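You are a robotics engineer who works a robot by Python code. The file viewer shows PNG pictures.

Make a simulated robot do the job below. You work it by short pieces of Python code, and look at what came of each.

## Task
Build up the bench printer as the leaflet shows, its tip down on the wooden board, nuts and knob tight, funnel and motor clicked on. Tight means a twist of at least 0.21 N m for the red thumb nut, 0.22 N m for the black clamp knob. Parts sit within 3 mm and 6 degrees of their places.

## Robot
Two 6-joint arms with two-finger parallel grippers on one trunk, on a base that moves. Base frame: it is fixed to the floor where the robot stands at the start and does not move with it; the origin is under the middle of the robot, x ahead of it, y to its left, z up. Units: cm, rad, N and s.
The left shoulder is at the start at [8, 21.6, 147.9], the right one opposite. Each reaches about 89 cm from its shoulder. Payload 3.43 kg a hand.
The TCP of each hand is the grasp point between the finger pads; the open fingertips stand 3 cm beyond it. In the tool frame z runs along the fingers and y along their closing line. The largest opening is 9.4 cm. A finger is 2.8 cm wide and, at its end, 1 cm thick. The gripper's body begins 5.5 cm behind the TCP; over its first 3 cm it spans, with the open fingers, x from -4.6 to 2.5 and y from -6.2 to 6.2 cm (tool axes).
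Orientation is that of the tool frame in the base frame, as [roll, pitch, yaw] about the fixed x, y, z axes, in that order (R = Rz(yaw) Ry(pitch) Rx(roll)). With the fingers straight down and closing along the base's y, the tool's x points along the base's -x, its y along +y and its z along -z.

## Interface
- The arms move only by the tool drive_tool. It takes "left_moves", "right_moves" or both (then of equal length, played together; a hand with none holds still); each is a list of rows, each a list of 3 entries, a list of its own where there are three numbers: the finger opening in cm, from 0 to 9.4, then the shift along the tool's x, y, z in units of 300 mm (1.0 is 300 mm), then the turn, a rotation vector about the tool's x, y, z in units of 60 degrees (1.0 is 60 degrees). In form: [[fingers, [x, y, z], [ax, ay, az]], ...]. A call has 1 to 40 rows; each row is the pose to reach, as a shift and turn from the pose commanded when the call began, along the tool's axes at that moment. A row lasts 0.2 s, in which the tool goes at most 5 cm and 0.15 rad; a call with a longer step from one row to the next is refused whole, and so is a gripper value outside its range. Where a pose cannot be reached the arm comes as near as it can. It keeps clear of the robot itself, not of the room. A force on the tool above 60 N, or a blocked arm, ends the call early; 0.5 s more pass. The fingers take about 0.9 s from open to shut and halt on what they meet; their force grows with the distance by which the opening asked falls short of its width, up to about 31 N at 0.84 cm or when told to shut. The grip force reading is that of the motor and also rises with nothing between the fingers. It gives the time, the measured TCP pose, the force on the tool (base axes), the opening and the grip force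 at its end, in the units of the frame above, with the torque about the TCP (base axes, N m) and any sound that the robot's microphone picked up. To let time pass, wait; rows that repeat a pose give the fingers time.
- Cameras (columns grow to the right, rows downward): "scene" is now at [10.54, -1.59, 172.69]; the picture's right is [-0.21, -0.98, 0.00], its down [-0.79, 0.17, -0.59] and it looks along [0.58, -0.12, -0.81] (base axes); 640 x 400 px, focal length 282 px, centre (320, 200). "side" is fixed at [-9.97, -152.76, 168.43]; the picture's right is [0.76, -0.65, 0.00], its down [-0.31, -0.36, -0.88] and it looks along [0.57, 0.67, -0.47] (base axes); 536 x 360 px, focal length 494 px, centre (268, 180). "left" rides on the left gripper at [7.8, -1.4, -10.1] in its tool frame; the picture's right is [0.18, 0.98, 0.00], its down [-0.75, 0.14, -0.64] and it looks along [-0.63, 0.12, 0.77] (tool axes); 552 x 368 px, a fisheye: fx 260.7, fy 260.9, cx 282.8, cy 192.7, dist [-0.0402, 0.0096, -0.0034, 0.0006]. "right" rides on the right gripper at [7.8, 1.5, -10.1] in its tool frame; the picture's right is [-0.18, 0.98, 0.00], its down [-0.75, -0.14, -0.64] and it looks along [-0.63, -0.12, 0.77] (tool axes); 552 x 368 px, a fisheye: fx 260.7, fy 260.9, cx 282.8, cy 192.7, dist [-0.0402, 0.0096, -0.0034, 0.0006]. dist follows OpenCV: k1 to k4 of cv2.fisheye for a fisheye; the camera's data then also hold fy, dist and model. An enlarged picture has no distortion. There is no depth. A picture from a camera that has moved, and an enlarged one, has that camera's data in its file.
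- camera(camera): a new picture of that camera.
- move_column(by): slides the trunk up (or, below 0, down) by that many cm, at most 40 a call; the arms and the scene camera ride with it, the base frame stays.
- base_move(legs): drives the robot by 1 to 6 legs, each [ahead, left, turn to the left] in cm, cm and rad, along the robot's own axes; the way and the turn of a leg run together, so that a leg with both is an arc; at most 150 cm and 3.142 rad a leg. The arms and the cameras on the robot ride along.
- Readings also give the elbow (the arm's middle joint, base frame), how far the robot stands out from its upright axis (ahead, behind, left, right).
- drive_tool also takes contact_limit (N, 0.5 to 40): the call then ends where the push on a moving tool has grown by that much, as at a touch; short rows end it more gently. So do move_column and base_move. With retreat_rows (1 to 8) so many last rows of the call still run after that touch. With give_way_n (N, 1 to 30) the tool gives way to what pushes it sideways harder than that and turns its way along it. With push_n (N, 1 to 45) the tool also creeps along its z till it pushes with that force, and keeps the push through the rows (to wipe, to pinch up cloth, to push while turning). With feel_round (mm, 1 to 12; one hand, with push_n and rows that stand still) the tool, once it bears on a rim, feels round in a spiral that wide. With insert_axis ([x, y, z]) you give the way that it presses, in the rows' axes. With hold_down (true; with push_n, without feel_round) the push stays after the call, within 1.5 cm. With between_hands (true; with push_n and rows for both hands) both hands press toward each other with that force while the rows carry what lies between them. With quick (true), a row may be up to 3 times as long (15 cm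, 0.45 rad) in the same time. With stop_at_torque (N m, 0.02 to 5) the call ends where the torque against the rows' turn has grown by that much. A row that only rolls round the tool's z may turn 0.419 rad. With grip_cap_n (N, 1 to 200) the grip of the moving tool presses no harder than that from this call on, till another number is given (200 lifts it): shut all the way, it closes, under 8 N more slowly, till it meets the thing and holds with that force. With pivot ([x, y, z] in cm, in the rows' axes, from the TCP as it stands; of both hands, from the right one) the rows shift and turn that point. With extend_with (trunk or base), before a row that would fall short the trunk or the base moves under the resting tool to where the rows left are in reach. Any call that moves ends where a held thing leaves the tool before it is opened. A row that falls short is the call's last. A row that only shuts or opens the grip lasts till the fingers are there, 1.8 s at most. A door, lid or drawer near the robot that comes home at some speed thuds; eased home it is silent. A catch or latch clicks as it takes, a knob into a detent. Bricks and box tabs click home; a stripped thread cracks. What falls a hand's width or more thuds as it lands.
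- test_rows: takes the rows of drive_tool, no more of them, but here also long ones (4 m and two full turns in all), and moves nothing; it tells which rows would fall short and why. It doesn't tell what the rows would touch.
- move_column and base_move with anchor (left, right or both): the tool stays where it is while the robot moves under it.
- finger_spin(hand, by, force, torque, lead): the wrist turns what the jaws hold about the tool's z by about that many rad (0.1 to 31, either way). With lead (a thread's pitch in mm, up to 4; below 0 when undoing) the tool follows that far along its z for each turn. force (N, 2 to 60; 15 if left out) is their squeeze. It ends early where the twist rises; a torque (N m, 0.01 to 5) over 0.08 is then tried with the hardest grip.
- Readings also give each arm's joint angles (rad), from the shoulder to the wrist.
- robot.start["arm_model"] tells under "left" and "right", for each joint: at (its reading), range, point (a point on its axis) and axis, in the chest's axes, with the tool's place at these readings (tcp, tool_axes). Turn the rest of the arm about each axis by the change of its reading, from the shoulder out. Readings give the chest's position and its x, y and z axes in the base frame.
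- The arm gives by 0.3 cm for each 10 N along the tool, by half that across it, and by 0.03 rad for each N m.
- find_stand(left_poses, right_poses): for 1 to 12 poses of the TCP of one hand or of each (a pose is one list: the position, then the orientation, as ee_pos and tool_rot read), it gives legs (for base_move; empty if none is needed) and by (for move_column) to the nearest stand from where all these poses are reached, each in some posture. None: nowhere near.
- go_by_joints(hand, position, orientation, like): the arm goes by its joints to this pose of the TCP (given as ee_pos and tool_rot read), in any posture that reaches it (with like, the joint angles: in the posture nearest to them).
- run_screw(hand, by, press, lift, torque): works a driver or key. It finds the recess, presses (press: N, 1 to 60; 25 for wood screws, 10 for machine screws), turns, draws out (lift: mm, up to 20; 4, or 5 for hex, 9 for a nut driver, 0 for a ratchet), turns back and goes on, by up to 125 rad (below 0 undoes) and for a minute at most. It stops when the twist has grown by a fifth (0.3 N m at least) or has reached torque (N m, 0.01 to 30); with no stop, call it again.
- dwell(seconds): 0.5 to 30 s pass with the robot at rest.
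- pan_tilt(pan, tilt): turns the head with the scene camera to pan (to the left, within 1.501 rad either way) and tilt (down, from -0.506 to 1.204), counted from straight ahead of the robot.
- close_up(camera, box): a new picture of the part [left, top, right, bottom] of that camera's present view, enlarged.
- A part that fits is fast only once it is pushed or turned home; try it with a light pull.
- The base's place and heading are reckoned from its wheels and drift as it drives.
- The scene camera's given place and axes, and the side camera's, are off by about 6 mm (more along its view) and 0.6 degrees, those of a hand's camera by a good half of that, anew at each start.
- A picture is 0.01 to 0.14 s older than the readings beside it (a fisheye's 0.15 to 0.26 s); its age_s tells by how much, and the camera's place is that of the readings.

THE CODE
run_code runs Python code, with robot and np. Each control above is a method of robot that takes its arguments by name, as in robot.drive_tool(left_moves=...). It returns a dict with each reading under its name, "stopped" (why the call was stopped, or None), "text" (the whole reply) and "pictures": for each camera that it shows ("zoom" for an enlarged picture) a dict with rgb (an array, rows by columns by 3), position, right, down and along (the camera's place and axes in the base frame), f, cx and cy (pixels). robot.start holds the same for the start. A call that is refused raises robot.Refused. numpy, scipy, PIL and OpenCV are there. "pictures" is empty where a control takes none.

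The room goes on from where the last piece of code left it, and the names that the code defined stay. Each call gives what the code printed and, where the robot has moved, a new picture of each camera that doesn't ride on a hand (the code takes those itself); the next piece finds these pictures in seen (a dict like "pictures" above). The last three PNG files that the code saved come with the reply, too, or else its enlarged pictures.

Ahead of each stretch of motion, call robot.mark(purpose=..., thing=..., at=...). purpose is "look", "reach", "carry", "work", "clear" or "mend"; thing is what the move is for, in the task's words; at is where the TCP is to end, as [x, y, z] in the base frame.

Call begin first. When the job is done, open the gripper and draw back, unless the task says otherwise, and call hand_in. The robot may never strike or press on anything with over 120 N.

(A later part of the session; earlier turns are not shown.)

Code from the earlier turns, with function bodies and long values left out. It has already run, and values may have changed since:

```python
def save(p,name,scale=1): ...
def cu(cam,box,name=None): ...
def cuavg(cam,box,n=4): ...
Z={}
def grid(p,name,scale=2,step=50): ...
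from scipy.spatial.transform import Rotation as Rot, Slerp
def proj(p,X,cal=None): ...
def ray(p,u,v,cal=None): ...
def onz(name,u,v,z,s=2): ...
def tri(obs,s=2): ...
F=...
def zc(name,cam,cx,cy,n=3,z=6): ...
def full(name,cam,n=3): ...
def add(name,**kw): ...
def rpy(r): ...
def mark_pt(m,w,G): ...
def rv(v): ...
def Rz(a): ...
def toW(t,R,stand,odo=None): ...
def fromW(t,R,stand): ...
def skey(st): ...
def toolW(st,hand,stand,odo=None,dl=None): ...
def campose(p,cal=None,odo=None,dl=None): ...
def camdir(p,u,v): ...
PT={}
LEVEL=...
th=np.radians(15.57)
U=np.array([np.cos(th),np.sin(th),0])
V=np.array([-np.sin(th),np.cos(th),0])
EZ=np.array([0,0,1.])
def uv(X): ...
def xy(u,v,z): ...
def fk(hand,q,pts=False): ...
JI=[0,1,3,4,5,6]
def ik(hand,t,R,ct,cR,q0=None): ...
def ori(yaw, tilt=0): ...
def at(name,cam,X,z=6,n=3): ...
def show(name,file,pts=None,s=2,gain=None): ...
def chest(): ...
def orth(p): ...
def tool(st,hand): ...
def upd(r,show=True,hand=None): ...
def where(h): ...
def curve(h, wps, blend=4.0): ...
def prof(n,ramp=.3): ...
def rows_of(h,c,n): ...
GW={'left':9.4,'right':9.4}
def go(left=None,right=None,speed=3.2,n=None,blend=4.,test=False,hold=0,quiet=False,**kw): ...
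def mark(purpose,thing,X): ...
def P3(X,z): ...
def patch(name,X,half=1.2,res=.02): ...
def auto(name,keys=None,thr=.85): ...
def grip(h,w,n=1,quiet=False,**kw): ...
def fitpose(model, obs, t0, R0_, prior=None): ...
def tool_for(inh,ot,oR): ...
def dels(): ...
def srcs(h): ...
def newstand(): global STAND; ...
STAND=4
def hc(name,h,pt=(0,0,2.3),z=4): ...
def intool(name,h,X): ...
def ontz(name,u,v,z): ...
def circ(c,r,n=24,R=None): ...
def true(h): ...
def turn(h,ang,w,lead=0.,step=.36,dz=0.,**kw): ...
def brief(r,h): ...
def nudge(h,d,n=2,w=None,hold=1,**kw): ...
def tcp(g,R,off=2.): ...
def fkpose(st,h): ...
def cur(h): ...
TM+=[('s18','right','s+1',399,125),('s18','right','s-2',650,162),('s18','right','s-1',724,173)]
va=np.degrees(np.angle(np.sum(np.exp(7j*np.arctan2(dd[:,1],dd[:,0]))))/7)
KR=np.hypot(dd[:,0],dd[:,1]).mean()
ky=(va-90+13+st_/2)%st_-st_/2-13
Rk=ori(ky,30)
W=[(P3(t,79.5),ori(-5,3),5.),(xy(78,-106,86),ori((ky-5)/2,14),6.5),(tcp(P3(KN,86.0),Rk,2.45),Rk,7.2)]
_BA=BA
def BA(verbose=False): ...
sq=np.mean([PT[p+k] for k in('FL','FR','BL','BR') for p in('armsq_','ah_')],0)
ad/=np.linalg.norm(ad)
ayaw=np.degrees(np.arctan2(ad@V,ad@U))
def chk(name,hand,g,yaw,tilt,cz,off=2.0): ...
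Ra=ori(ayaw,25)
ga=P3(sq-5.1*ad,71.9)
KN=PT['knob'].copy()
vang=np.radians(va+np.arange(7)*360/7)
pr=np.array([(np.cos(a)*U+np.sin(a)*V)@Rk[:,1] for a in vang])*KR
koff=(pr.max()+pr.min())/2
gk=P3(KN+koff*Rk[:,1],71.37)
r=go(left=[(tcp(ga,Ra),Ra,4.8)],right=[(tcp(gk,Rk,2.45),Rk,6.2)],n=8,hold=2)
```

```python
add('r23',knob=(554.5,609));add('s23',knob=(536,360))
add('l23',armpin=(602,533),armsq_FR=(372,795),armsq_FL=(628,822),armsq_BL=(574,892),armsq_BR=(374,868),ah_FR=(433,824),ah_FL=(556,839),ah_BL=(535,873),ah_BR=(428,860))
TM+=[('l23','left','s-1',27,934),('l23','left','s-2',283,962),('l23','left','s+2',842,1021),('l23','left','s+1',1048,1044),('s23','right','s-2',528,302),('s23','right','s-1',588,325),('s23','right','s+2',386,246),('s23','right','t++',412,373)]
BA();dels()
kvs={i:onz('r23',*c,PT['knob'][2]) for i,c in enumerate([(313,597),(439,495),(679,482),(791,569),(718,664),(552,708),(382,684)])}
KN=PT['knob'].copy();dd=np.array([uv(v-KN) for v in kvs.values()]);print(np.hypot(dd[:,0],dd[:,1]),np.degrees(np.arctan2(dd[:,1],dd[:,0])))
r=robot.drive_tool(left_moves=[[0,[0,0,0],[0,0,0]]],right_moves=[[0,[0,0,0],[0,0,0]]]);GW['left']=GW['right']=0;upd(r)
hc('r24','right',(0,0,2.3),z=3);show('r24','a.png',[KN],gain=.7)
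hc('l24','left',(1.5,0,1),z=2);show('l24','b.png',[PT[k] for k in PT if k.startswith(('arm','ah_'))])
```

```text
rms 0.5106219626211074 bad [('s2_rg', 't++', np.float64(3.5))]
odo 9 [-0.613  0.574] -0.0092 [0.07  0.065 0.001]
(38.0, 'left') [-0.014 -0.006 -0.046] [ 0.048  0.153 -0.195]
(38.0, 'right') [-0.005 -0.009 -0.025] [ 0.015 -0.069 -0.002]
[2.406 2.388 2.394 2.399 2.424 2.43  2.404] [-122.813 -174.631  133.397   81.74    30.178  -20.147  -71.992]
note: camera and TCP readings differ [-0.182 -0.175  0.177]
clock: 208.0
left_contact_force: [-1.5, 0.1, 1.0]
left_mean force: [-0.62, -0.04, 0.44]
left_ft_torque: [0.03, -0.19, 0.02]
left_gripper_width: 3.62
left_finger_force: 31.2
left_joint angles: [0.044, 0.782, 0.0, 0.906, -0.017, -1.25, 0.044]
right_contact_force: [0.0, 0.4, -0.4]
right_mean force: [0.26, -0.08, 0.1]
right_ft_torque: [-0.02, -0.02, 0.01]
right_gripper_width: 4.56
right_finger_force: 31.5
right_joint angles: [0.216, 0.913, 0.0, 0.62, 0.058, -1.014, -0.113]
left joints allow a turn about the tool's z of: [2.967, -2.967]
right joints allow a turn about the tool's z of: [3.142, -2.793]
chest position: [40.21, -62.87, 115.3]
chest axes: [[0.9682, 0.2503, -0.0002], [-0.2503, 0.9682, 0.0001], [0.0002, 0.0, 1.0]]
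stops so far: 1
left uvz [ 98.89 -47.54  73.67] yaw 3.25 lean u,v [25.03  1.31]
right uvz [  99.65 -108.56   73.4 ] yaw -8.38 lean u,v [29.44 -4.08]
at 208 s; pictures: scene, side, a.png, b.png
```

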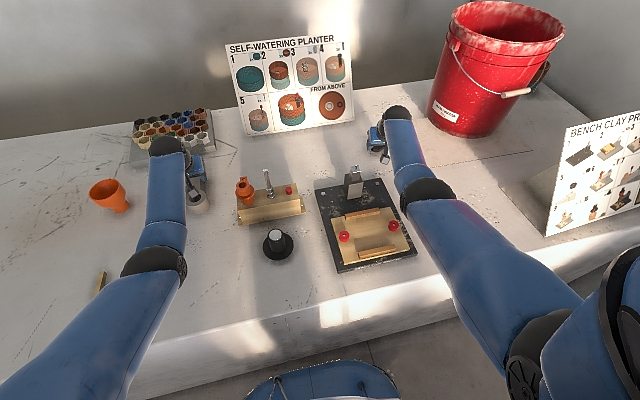

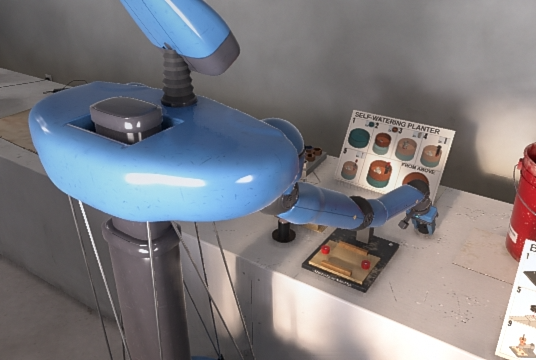

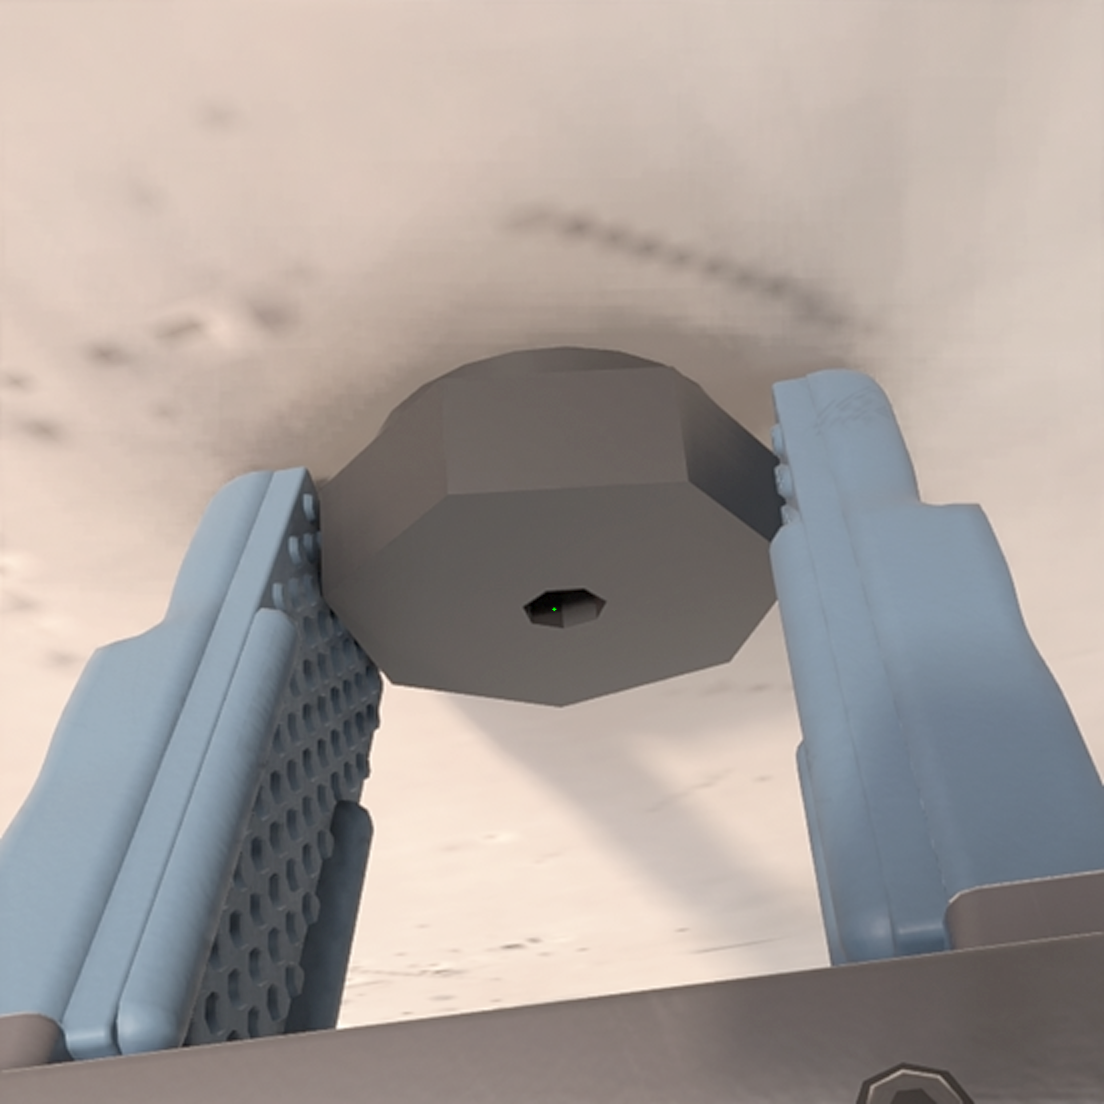

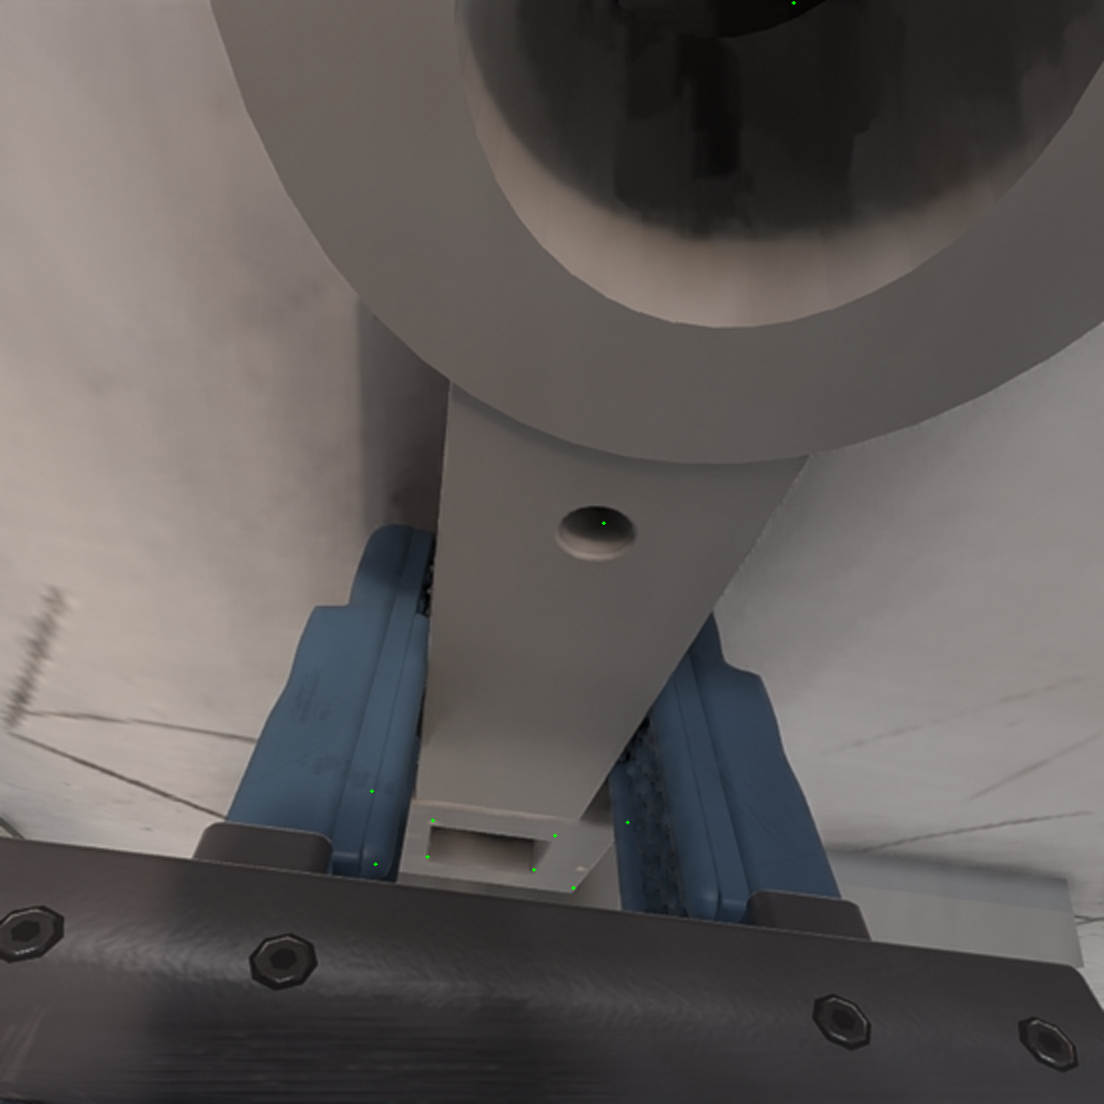

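```python
POST=np.mean([PT['post_top'],(PT['sp_FL']+PT['sp_FR'])/2+1.16*U],0);POST[2]=0;print(uv(POST))
mark('carry','grey arm of the printer',tcp(P3(POST-5.1*U,80.3),ori(0,25)))
r=upd(robot.move_column(by=15.3))
newstand()
hc('r25','right',(0,0,2.3),z=3);show('r25','a.png',gain=.7)
hc('l25','left',(1.5,0,1),z=2);show('l25','b.png')
at('h25','scene',sq+[0,0,15.3]-7*U,z=4);show('h25','c.png')
```

```text
[ 82.408 -94.024   0.   ]
clock: 210.5
left_contact_force: [0.3, 0.7, -3.1]
left_ft_torque: [0.06, -0.09, -0.02]
left_gripper_width: 3.62
left_finger_force: 31.2
left_joint angles: [0.044, 0.777, 0.0, 0.913, -0.017, -1.253, 0.044]
right_contact_force: [0.7, -0.3, 0.2]
right_ft_torque: [-0.02, 0.02, 0.0]
right_gripper_width: 4.56
right_finger_force: 31.0
right_joint angles: [0.216, 0.913, 0.0, 0.623, 0.058, -1.018, -0.113]
chest position: [40.22, -62.81, 130.57]
chest axes: [[0.9682, 0.2503, -0.0015], [-0.2503, 0.9682, -0.0001], [0.0014, 0.0005, 1.0]]
stops so far: 1
left uvz [ 98.83 -47.48  88.81] yaw 3.26 lean u,v [25.01  1.31]
right uvz [  99.76 -108.56   88.63] yaw -8.42 lean u,v [29.43 -4.12]
at 211 s; pictures: scene, side, a.png, b.png, c.png
```

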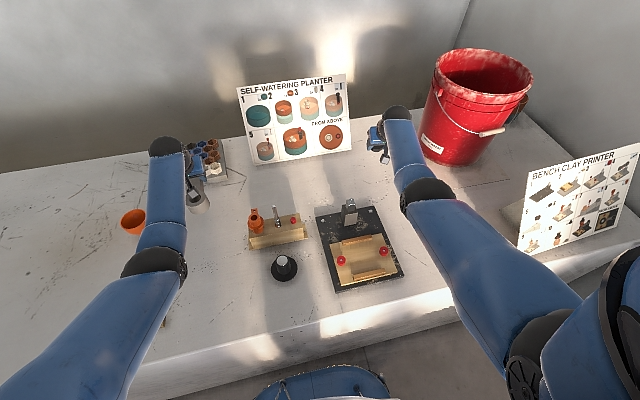

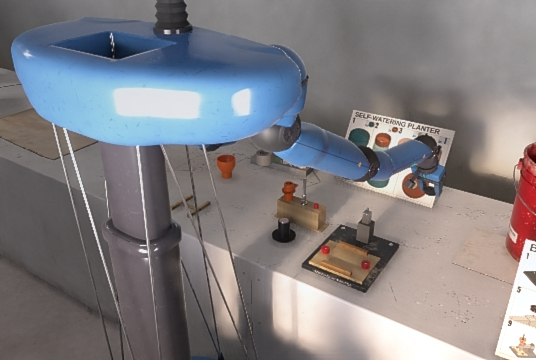

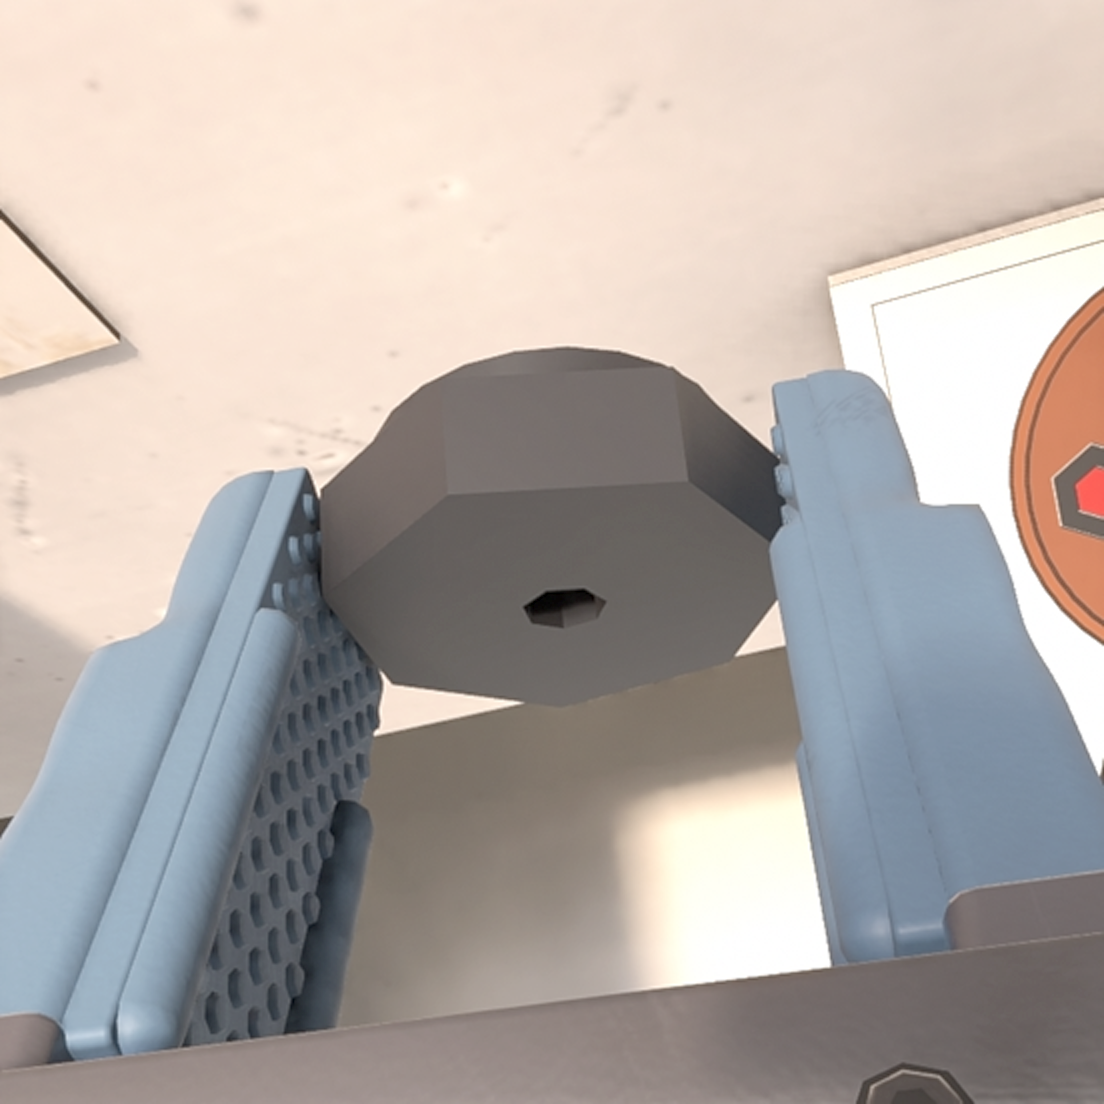

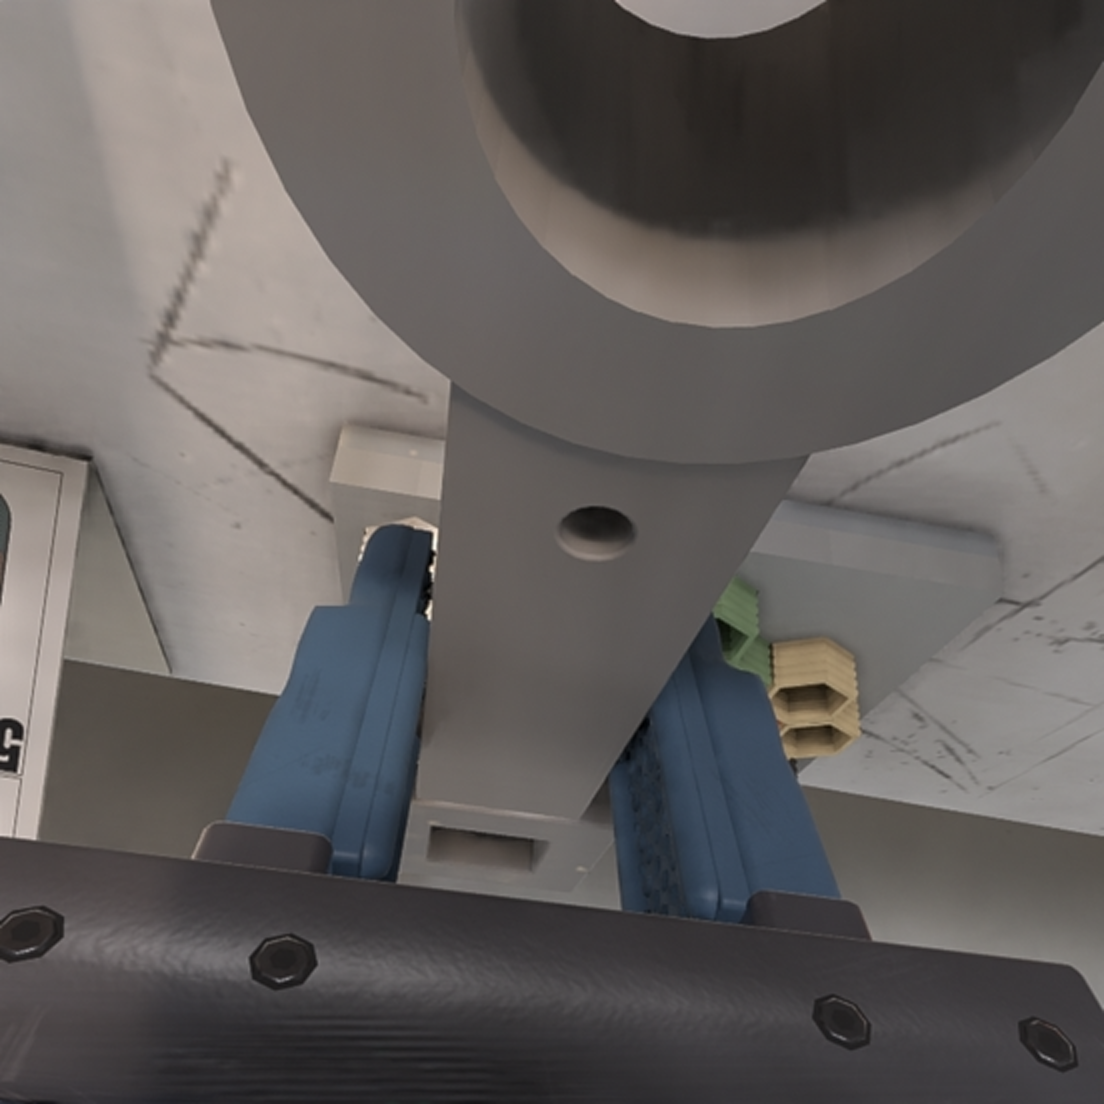

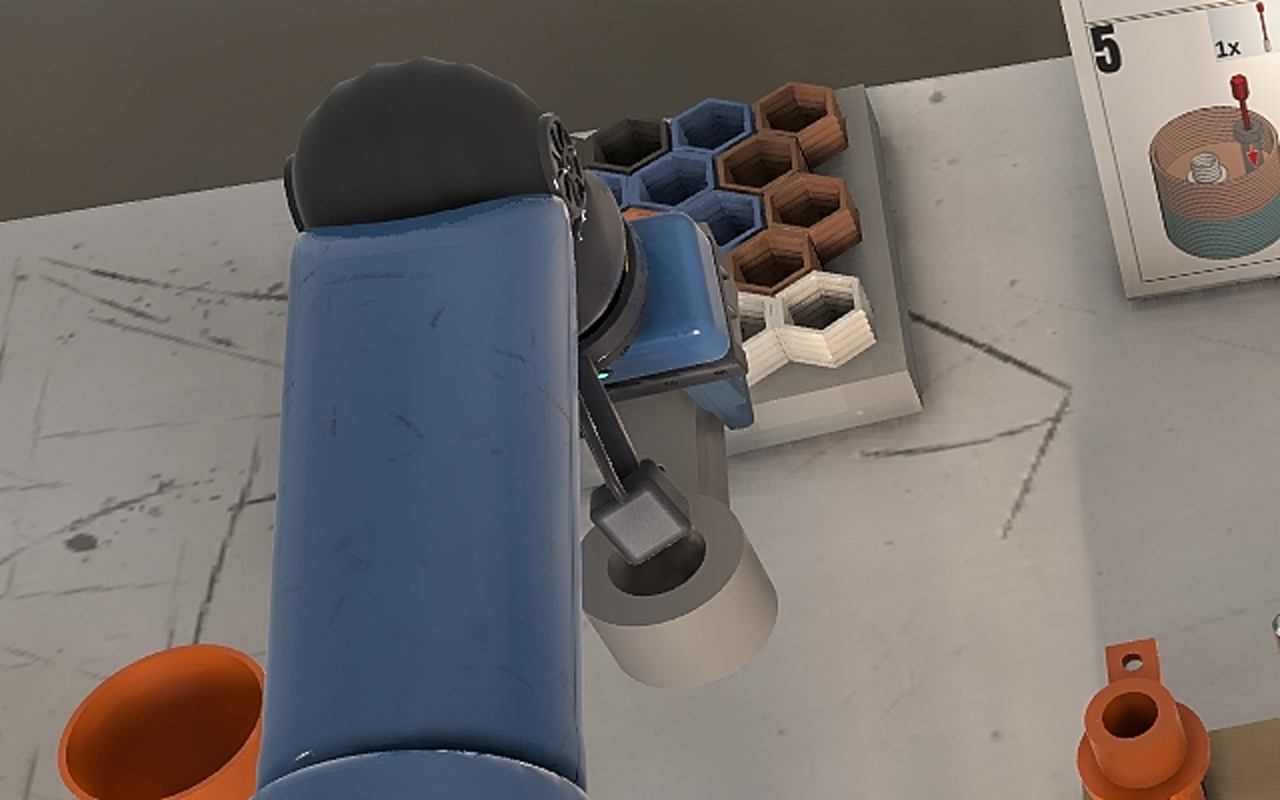

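```python
sq=np.mean([PT[p+k] for k in('FL','FR','BL','BR') for p in('armsq_','ah_')],0);aR=Rz(th+np.radians(ayaw))
ARM={k:aR.T@(PT[k]-sq) for k in PT if k.startswith(('arm','ah_'))}
print({k:v.round(2).tolist() for k,v in ARM.items()})
t0,R0_=toolW(Z['l23']['state'],'left',Z['l23']['stand']);inA=(R0_.T@(sq-t0),R0_.T@aR);print(inA[0])
t,R=cur('left')
obs=[('l25',k,*c) for k,c in dict(armpin=(595.5,534),armsq_BL=(571,892),ah_FR=(429,824),ah_FL=(552,839),ah_BL=(532,873),ah_BR=(425,860)).items()]
a1,R1=fitpose(ARM,obs,t+R@inA[0],R@inA[1],[.05,.1,.03,.003,.003,.005]);inA=(R.T@(a1-t),R.T@R1);print(inA[0],np.degrees(Rot.from_matrix(Rz(-th)@R1).as_rotvec()))
t0,R0_=toolW(Z['r23']['state'],'right',Z['r23']['stand']);kz=R0_.T@EZ;k0=R0_.T@(PT['knob']-t0);inK=(ontz('r25',564.5,608,k0[2]),R0_.T@Rz(th+np.radians(ky)));print(k0,inK[0])
ta,Rta=tool_for(inA,P3(POST,82.3),Rz(th));print(uv(ta))
WL=[(xy(94,-56,94),Rta,0),(xy(79,-84,94),Rta,0),(ta+9*EZ,Rta,0),(ta+4.6*EZ,Rta,0)]
Rp=ori(-16,30);WR=[(tcp(xy(97,-120.5,93),Rp,2.45),Rp,0)]
go(left=WL,right=WR,test=True,blend={'left':[5,5,2.5],'right':4})
```

```text
{'armring': [-15.03, -0.0, 0.02], 'armpin': [-10.75, -0.0, -0.02], 'armsq_BL': [2.41, 2.43, 0.0], 'armsq_BR': [2.45, -2.47, 0.01], 'armsq_FR': [-2.44, -2.47, 0.01], 'armsq_FL': [-2.51, 2.48, -0.03], 'ah_BL': [1.3, 1.25, -0.0], 'ah_BR': [1.32, -1.25, 0.0], 'ah_FR': [-1.26, -1.26, 0.01], 'ah_FL': [-1.27, 1.28, -0.0]}
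[-5.501  0.053  2.266]
fit rms 0.39
[-5.52  -0.009  2.258] [0.004 0.105 3.282]
[-0.197 -0.092  2.115] [-0.211  0.003  2.115]
[ 76.452 -94.014  81.997]
left 23 rows; ik err 0.0 margin 0.35 elbow z 102.0 q [-0.85  0.73  0.    0.94 -0.34 -1.38  0.89]
right 23 rows; ik err 0.0 margin 0.57 elbow z 110.0 q [ 0.39  0.89  0.    0.86  0.07 -1.23 -0.14]
every row is in reach
at 211 s; pictures: scene, side
```

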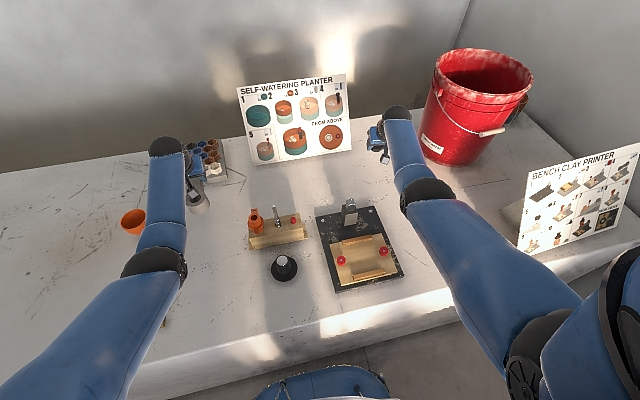

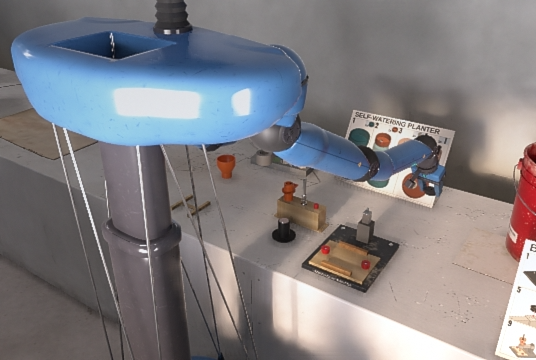

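```python
r=go(left=WL,right=WR,blend={'left':[5,5,2.5],'right':4},n=25,hold=2)
newstand();t,R=cur('left');a1,R1=t+R@inA[0],R@inA[1];ap=[a1+R1@v for v in ARM.values()]
at('h26','scene',xy(74,-93,78),z=4.5);auto('h26',thr=.85);show('h26','a.png',ap)
at('s26','side',xy(76,-94,83),z=6);show('s26','b.png',ap)
full('l26f','left');auto('l26f',thr=.85);show('l26f','c.png',[PT[k] for k in ['boltL','boltR','B_BL','B_BR','sh_FL','sh_FR','base_BL','base_BR']])
```

```text
clock: 216.0
left_contact_force: [-0.4, -0.2, -4.2]
left_mean force: [0.21, 0.04, -4.73]
left_ft_torque: [0.0, -0.07, 0.02]
left_gripper_width: 3.62
left_finger_force: 31.4
left_joint angles: [-0.846, 0.719, 0.0, 0.951, -0.333, -1.384, 0.885]
right_contact_force: [-0.3, 0.2, -0.3]
right_mean force: [0.19, 0.25, -0.53]
right_ft_torque: [0.03, -0.01, -0.02]
right_gripper_width: 4.56
right_finger_force: 30.2
right_joint angles: [0.391, 0.887, 0.0, 0.878, 0.075, -1.239, -0.147]
left joints allow a turn about the tool's z of: [3.84, -2.094]
right joints allow a turn about the tool's z of: [3.142, -2.793]
chest position: [40.18, -62.84, 130.69]
chest axes: [[0.9682, 0.2503, -0.0007], [-0.2503, 0.9682, 0.0003], [0.0008, -0.0001, 1.0]]
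stops so far: 1
left uvz [ 76.49 -94.02  86.59] yaw -0.19 lean u,v [25.09 -0.33]
right uvz [  95.77 -120.13   95.2 ] yaw -15.94 lean u,v [28.98 -7.96]
h26 3 marks, mean shift u,v [-0.038 -0.023]
l26f 2 marks, mean shift u,v [ 0.135 -0.   ]
at 216 s; pictures: scene, side, a.png, b.png, c.png
```

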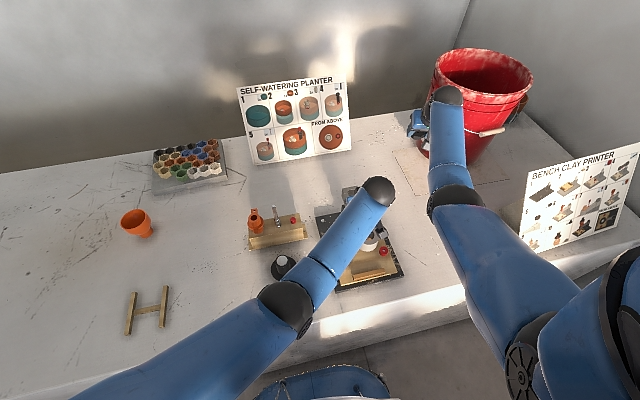

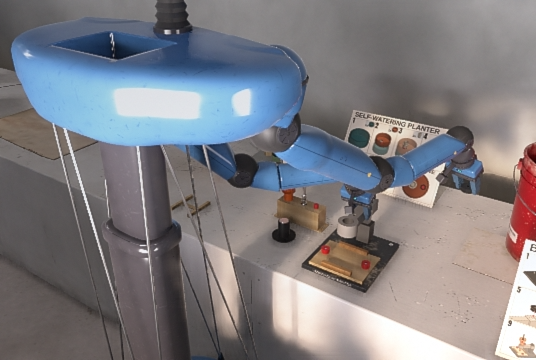

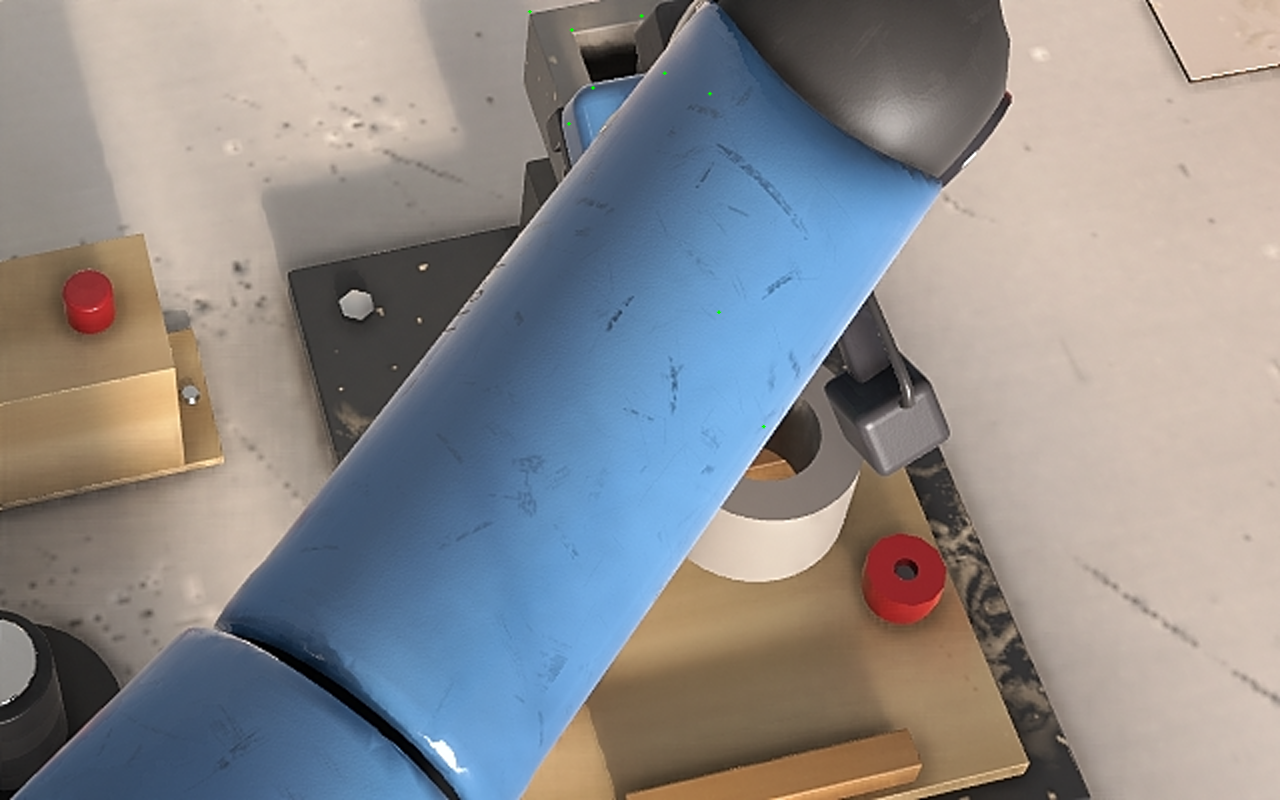

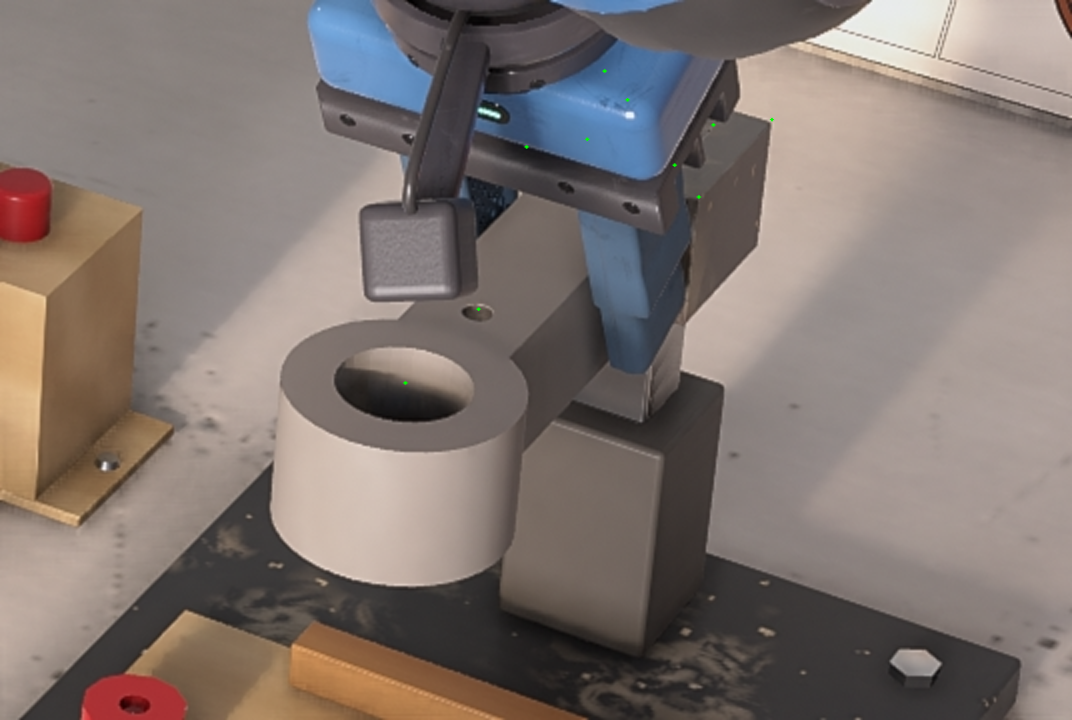

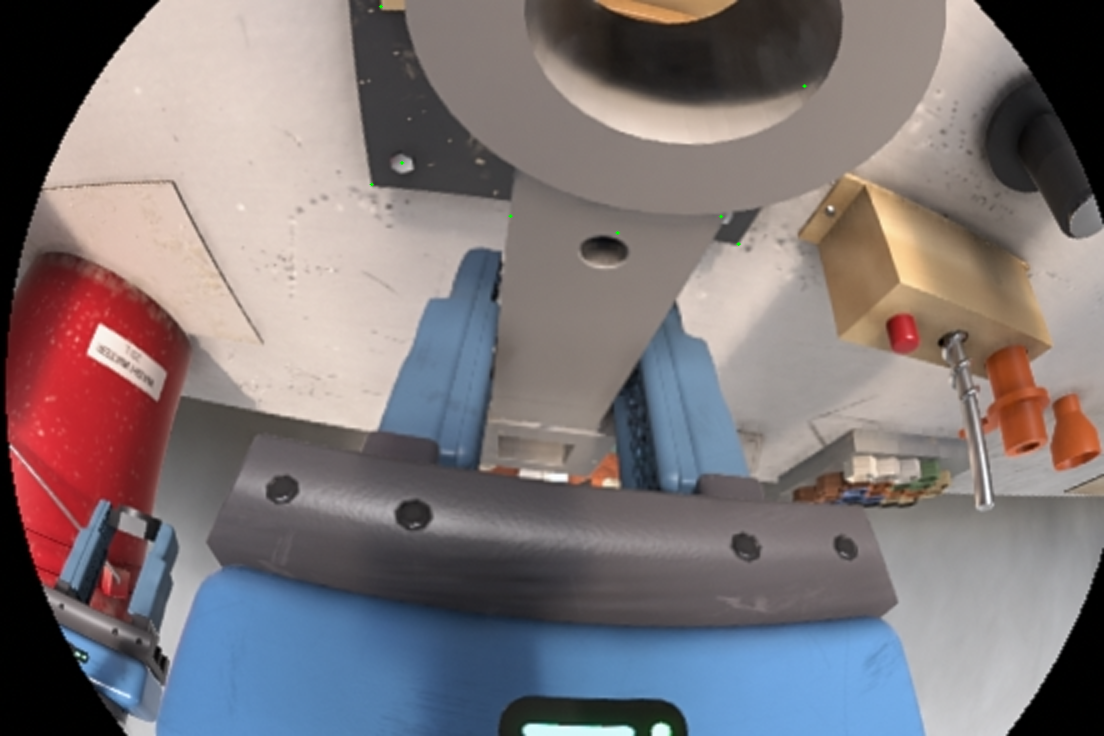

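```python
for k in F: F[k]=[o for o in F[k] if o[0]!='l26f']
at('l26a','left',xy(81,-101,71.5),z=6);auto('l26a',thr=.85);show('l26a','a.png',[PT['boltR'],PT['base_BR']])
at('l26b','left',xy(82,-76,76),z=5);show('l26b','b.png',[PT[k] for k in('rack_FR','rack_BR','pin')])
hc('l26','left',(1.5,0,1),z=2);print(np.abs(Z['l26']['cx']-Z['l25']['cx']),np.abs(Z['l26']['cy']-Z['l25']['cy']));show('l26','c.png')
```

```text
l26a 2 marks, mean shift u,v [ 0.129 -0.012]
0.0 0.0
at 216 s; pictures: a.png, b.png, c.png
```

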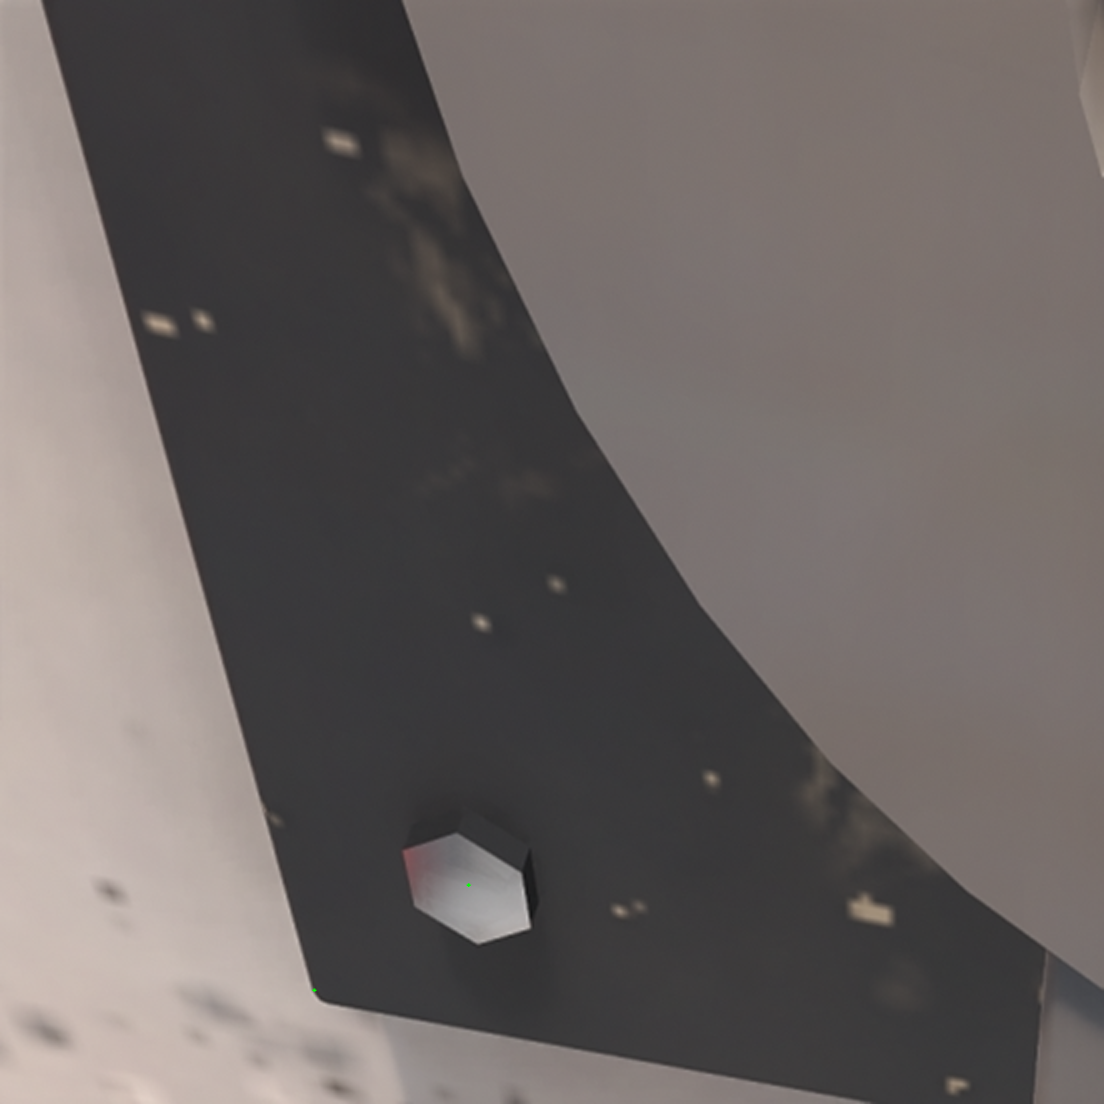

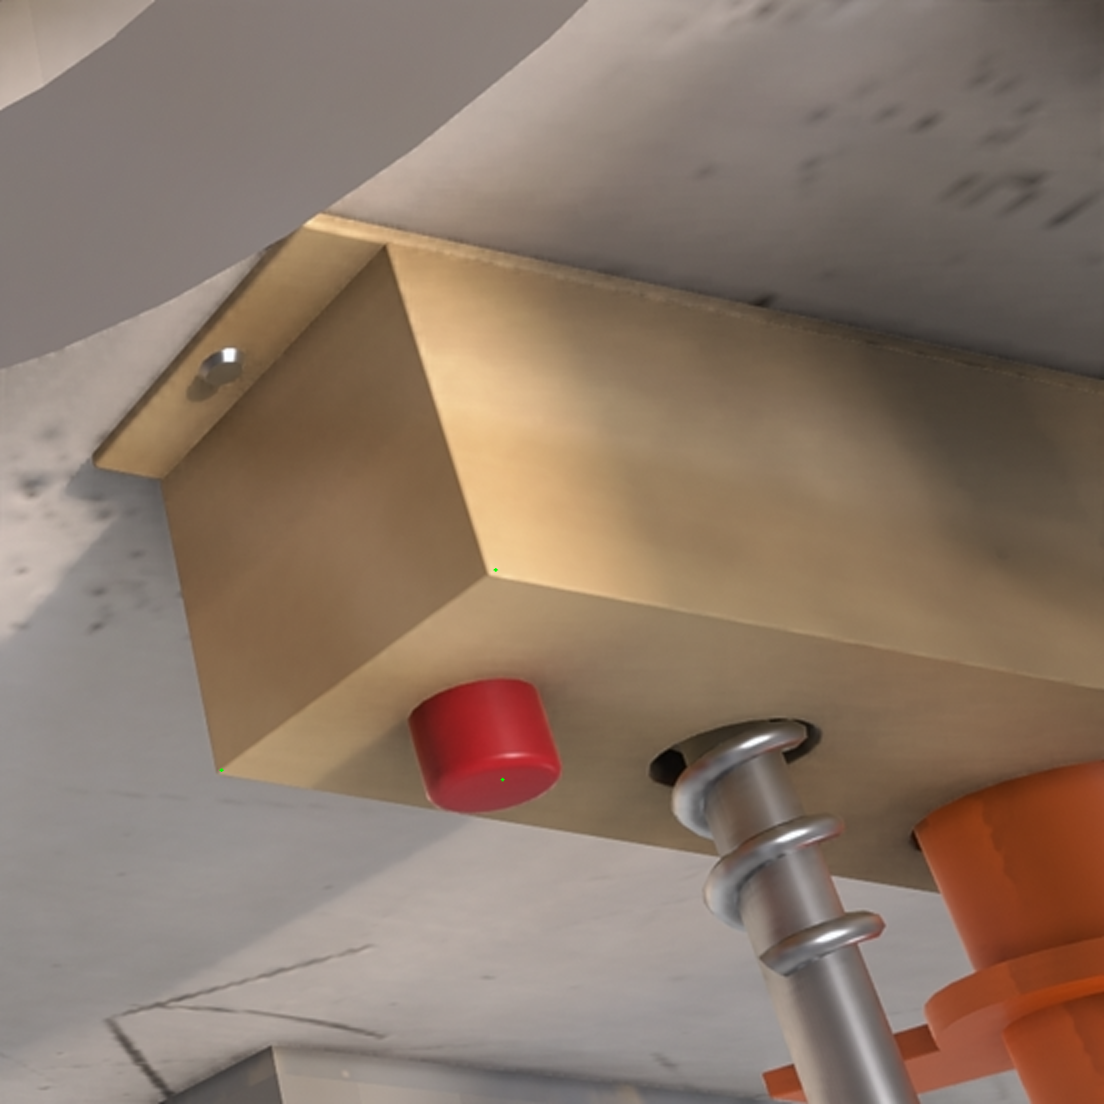

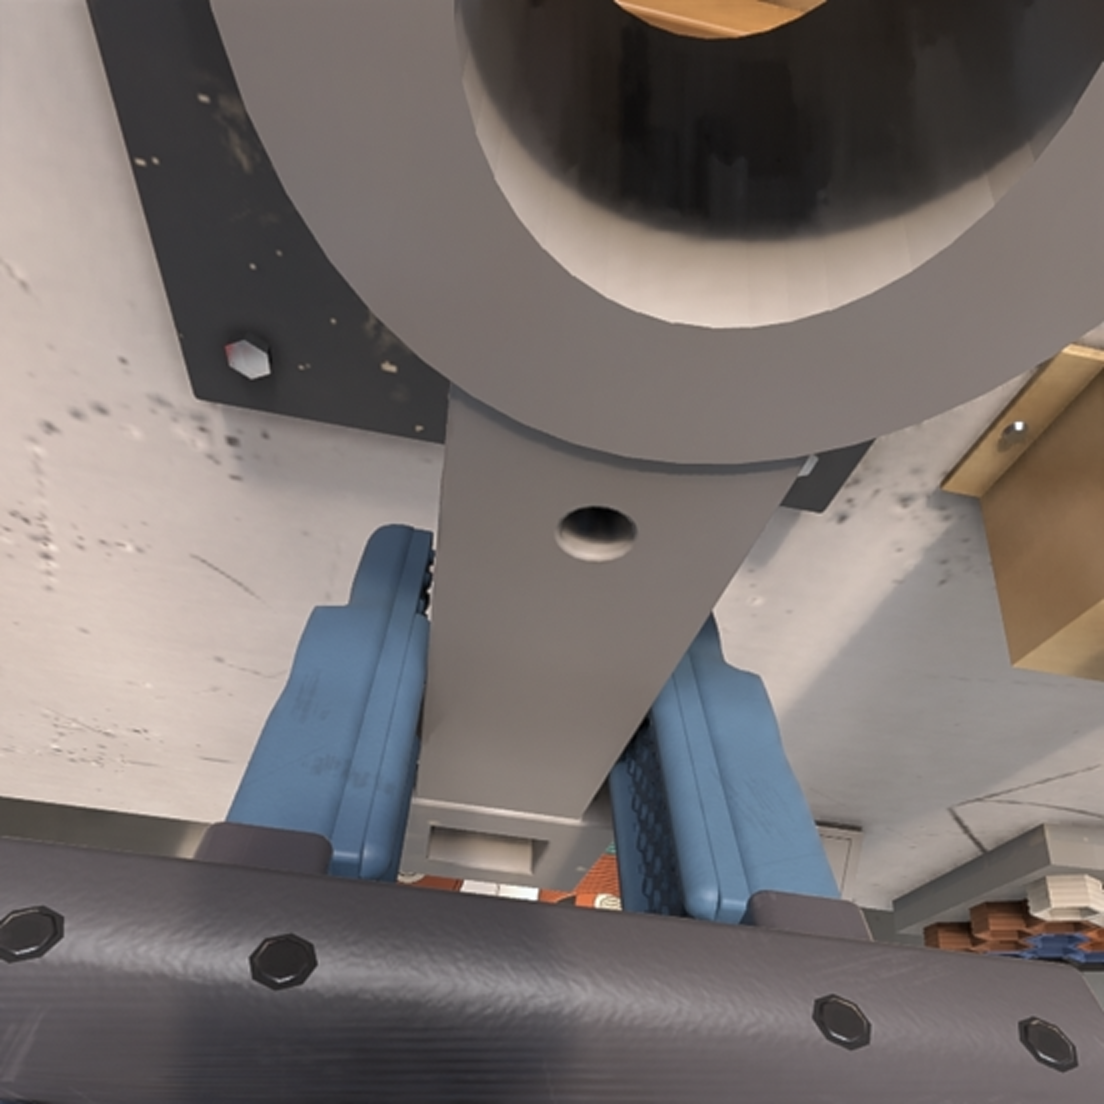

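```python
add('l26a',boltR=(467.5,889));add('l26b',rack_FR=(489,575),rack_BR=(218,773))
add('h26',boltL=(356,303),rack_FR=(174,368),rack_BR=(144,234),B_FR=(1028,762),mat=(1191,77))
TM+=[('s26','left','s+1',347,120),('s26','left','s-2',566,187),('s26','left','s-1',631,207)]
BA();dels()
POST=np.mean([PT['post_top'],(PT['sp_FL']+PT['sp_FR'])/2+1.16*U],0);POST[2]=0
t,R=cur('left');a1,R1=t+R@inA[0],R@inA[1];print(uv(a1-POST),np.degrees(Rot.from_matrix(Rz(-th)@R1).as_rotvec()))
obs=[('s26','armring',404.5,384),('s26','armpin',478,313),('s26','armsq_BR',771,123),('h26','armsq_BL',530,14),('h26','ah_BL',572,31)]
a2,R2=fitpose(ARM,obs,a1,R1,[.3,.3,.3,.003,.003,.003]);print(uv(a2-POST),np.degrees(Rot.from_matrix(Rz(-th)@R2).as_rotvec()))
```

```text
rms 0.5130518415607039 bad [('s2_rg', 't++', np.float64(3.5))]
odo 11 [-0.677  0.553] -0.0088 [0.07  0.07  0.001]
(41.0, 'left') [-0.023  0.004 -0.011] [0.008 0.042 0.06 ]
(41.0, 'scene') [ 0.023 -0.004  0.005] [ 0.412 -0.504  0.057]
[-0.05  -0.016 86.875] [-0.185  0.061 -0.146]
fit rms 0.44
[ 0.053 -0.012 86.803] [-0.167  0.114 -0.206]
at 216 s; pictures: none, as the robot has not moved
```

```python
ta,Rta=tool_for(inA,P3(POST-.04*U,82.3),Rz(th))
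r=brief(go(left=[(ta+4.2*EZ,Rta,0),(ta-.2*EZ,Rta,0)],n=14,blend=.1,contact_limit=7,quiet=True),'left')
t,R=cur('left');a1,R1=t+R@inA[0],R@inA[1];print(uv(a1-POST))
at('s27','side',xy(76,-94,80),z=6);show('s27','b.png',[P3(POST,82.3)+Rz(th)@v for v in ARM.values()])
```

```text
t 219.0 F [-0.1  0.2 -1.7] T [-0.09 -0.18  0.02] w 3.62 31.1 q7 0.956 chest 130.69
left uvz [ 76.38 -94.07  82.09] yaw 0.26 lean u,v [25.4   0.19]
[-0.073 -0.032 82.42 ]
at 219 s; pictures: scene, side, b.png
```

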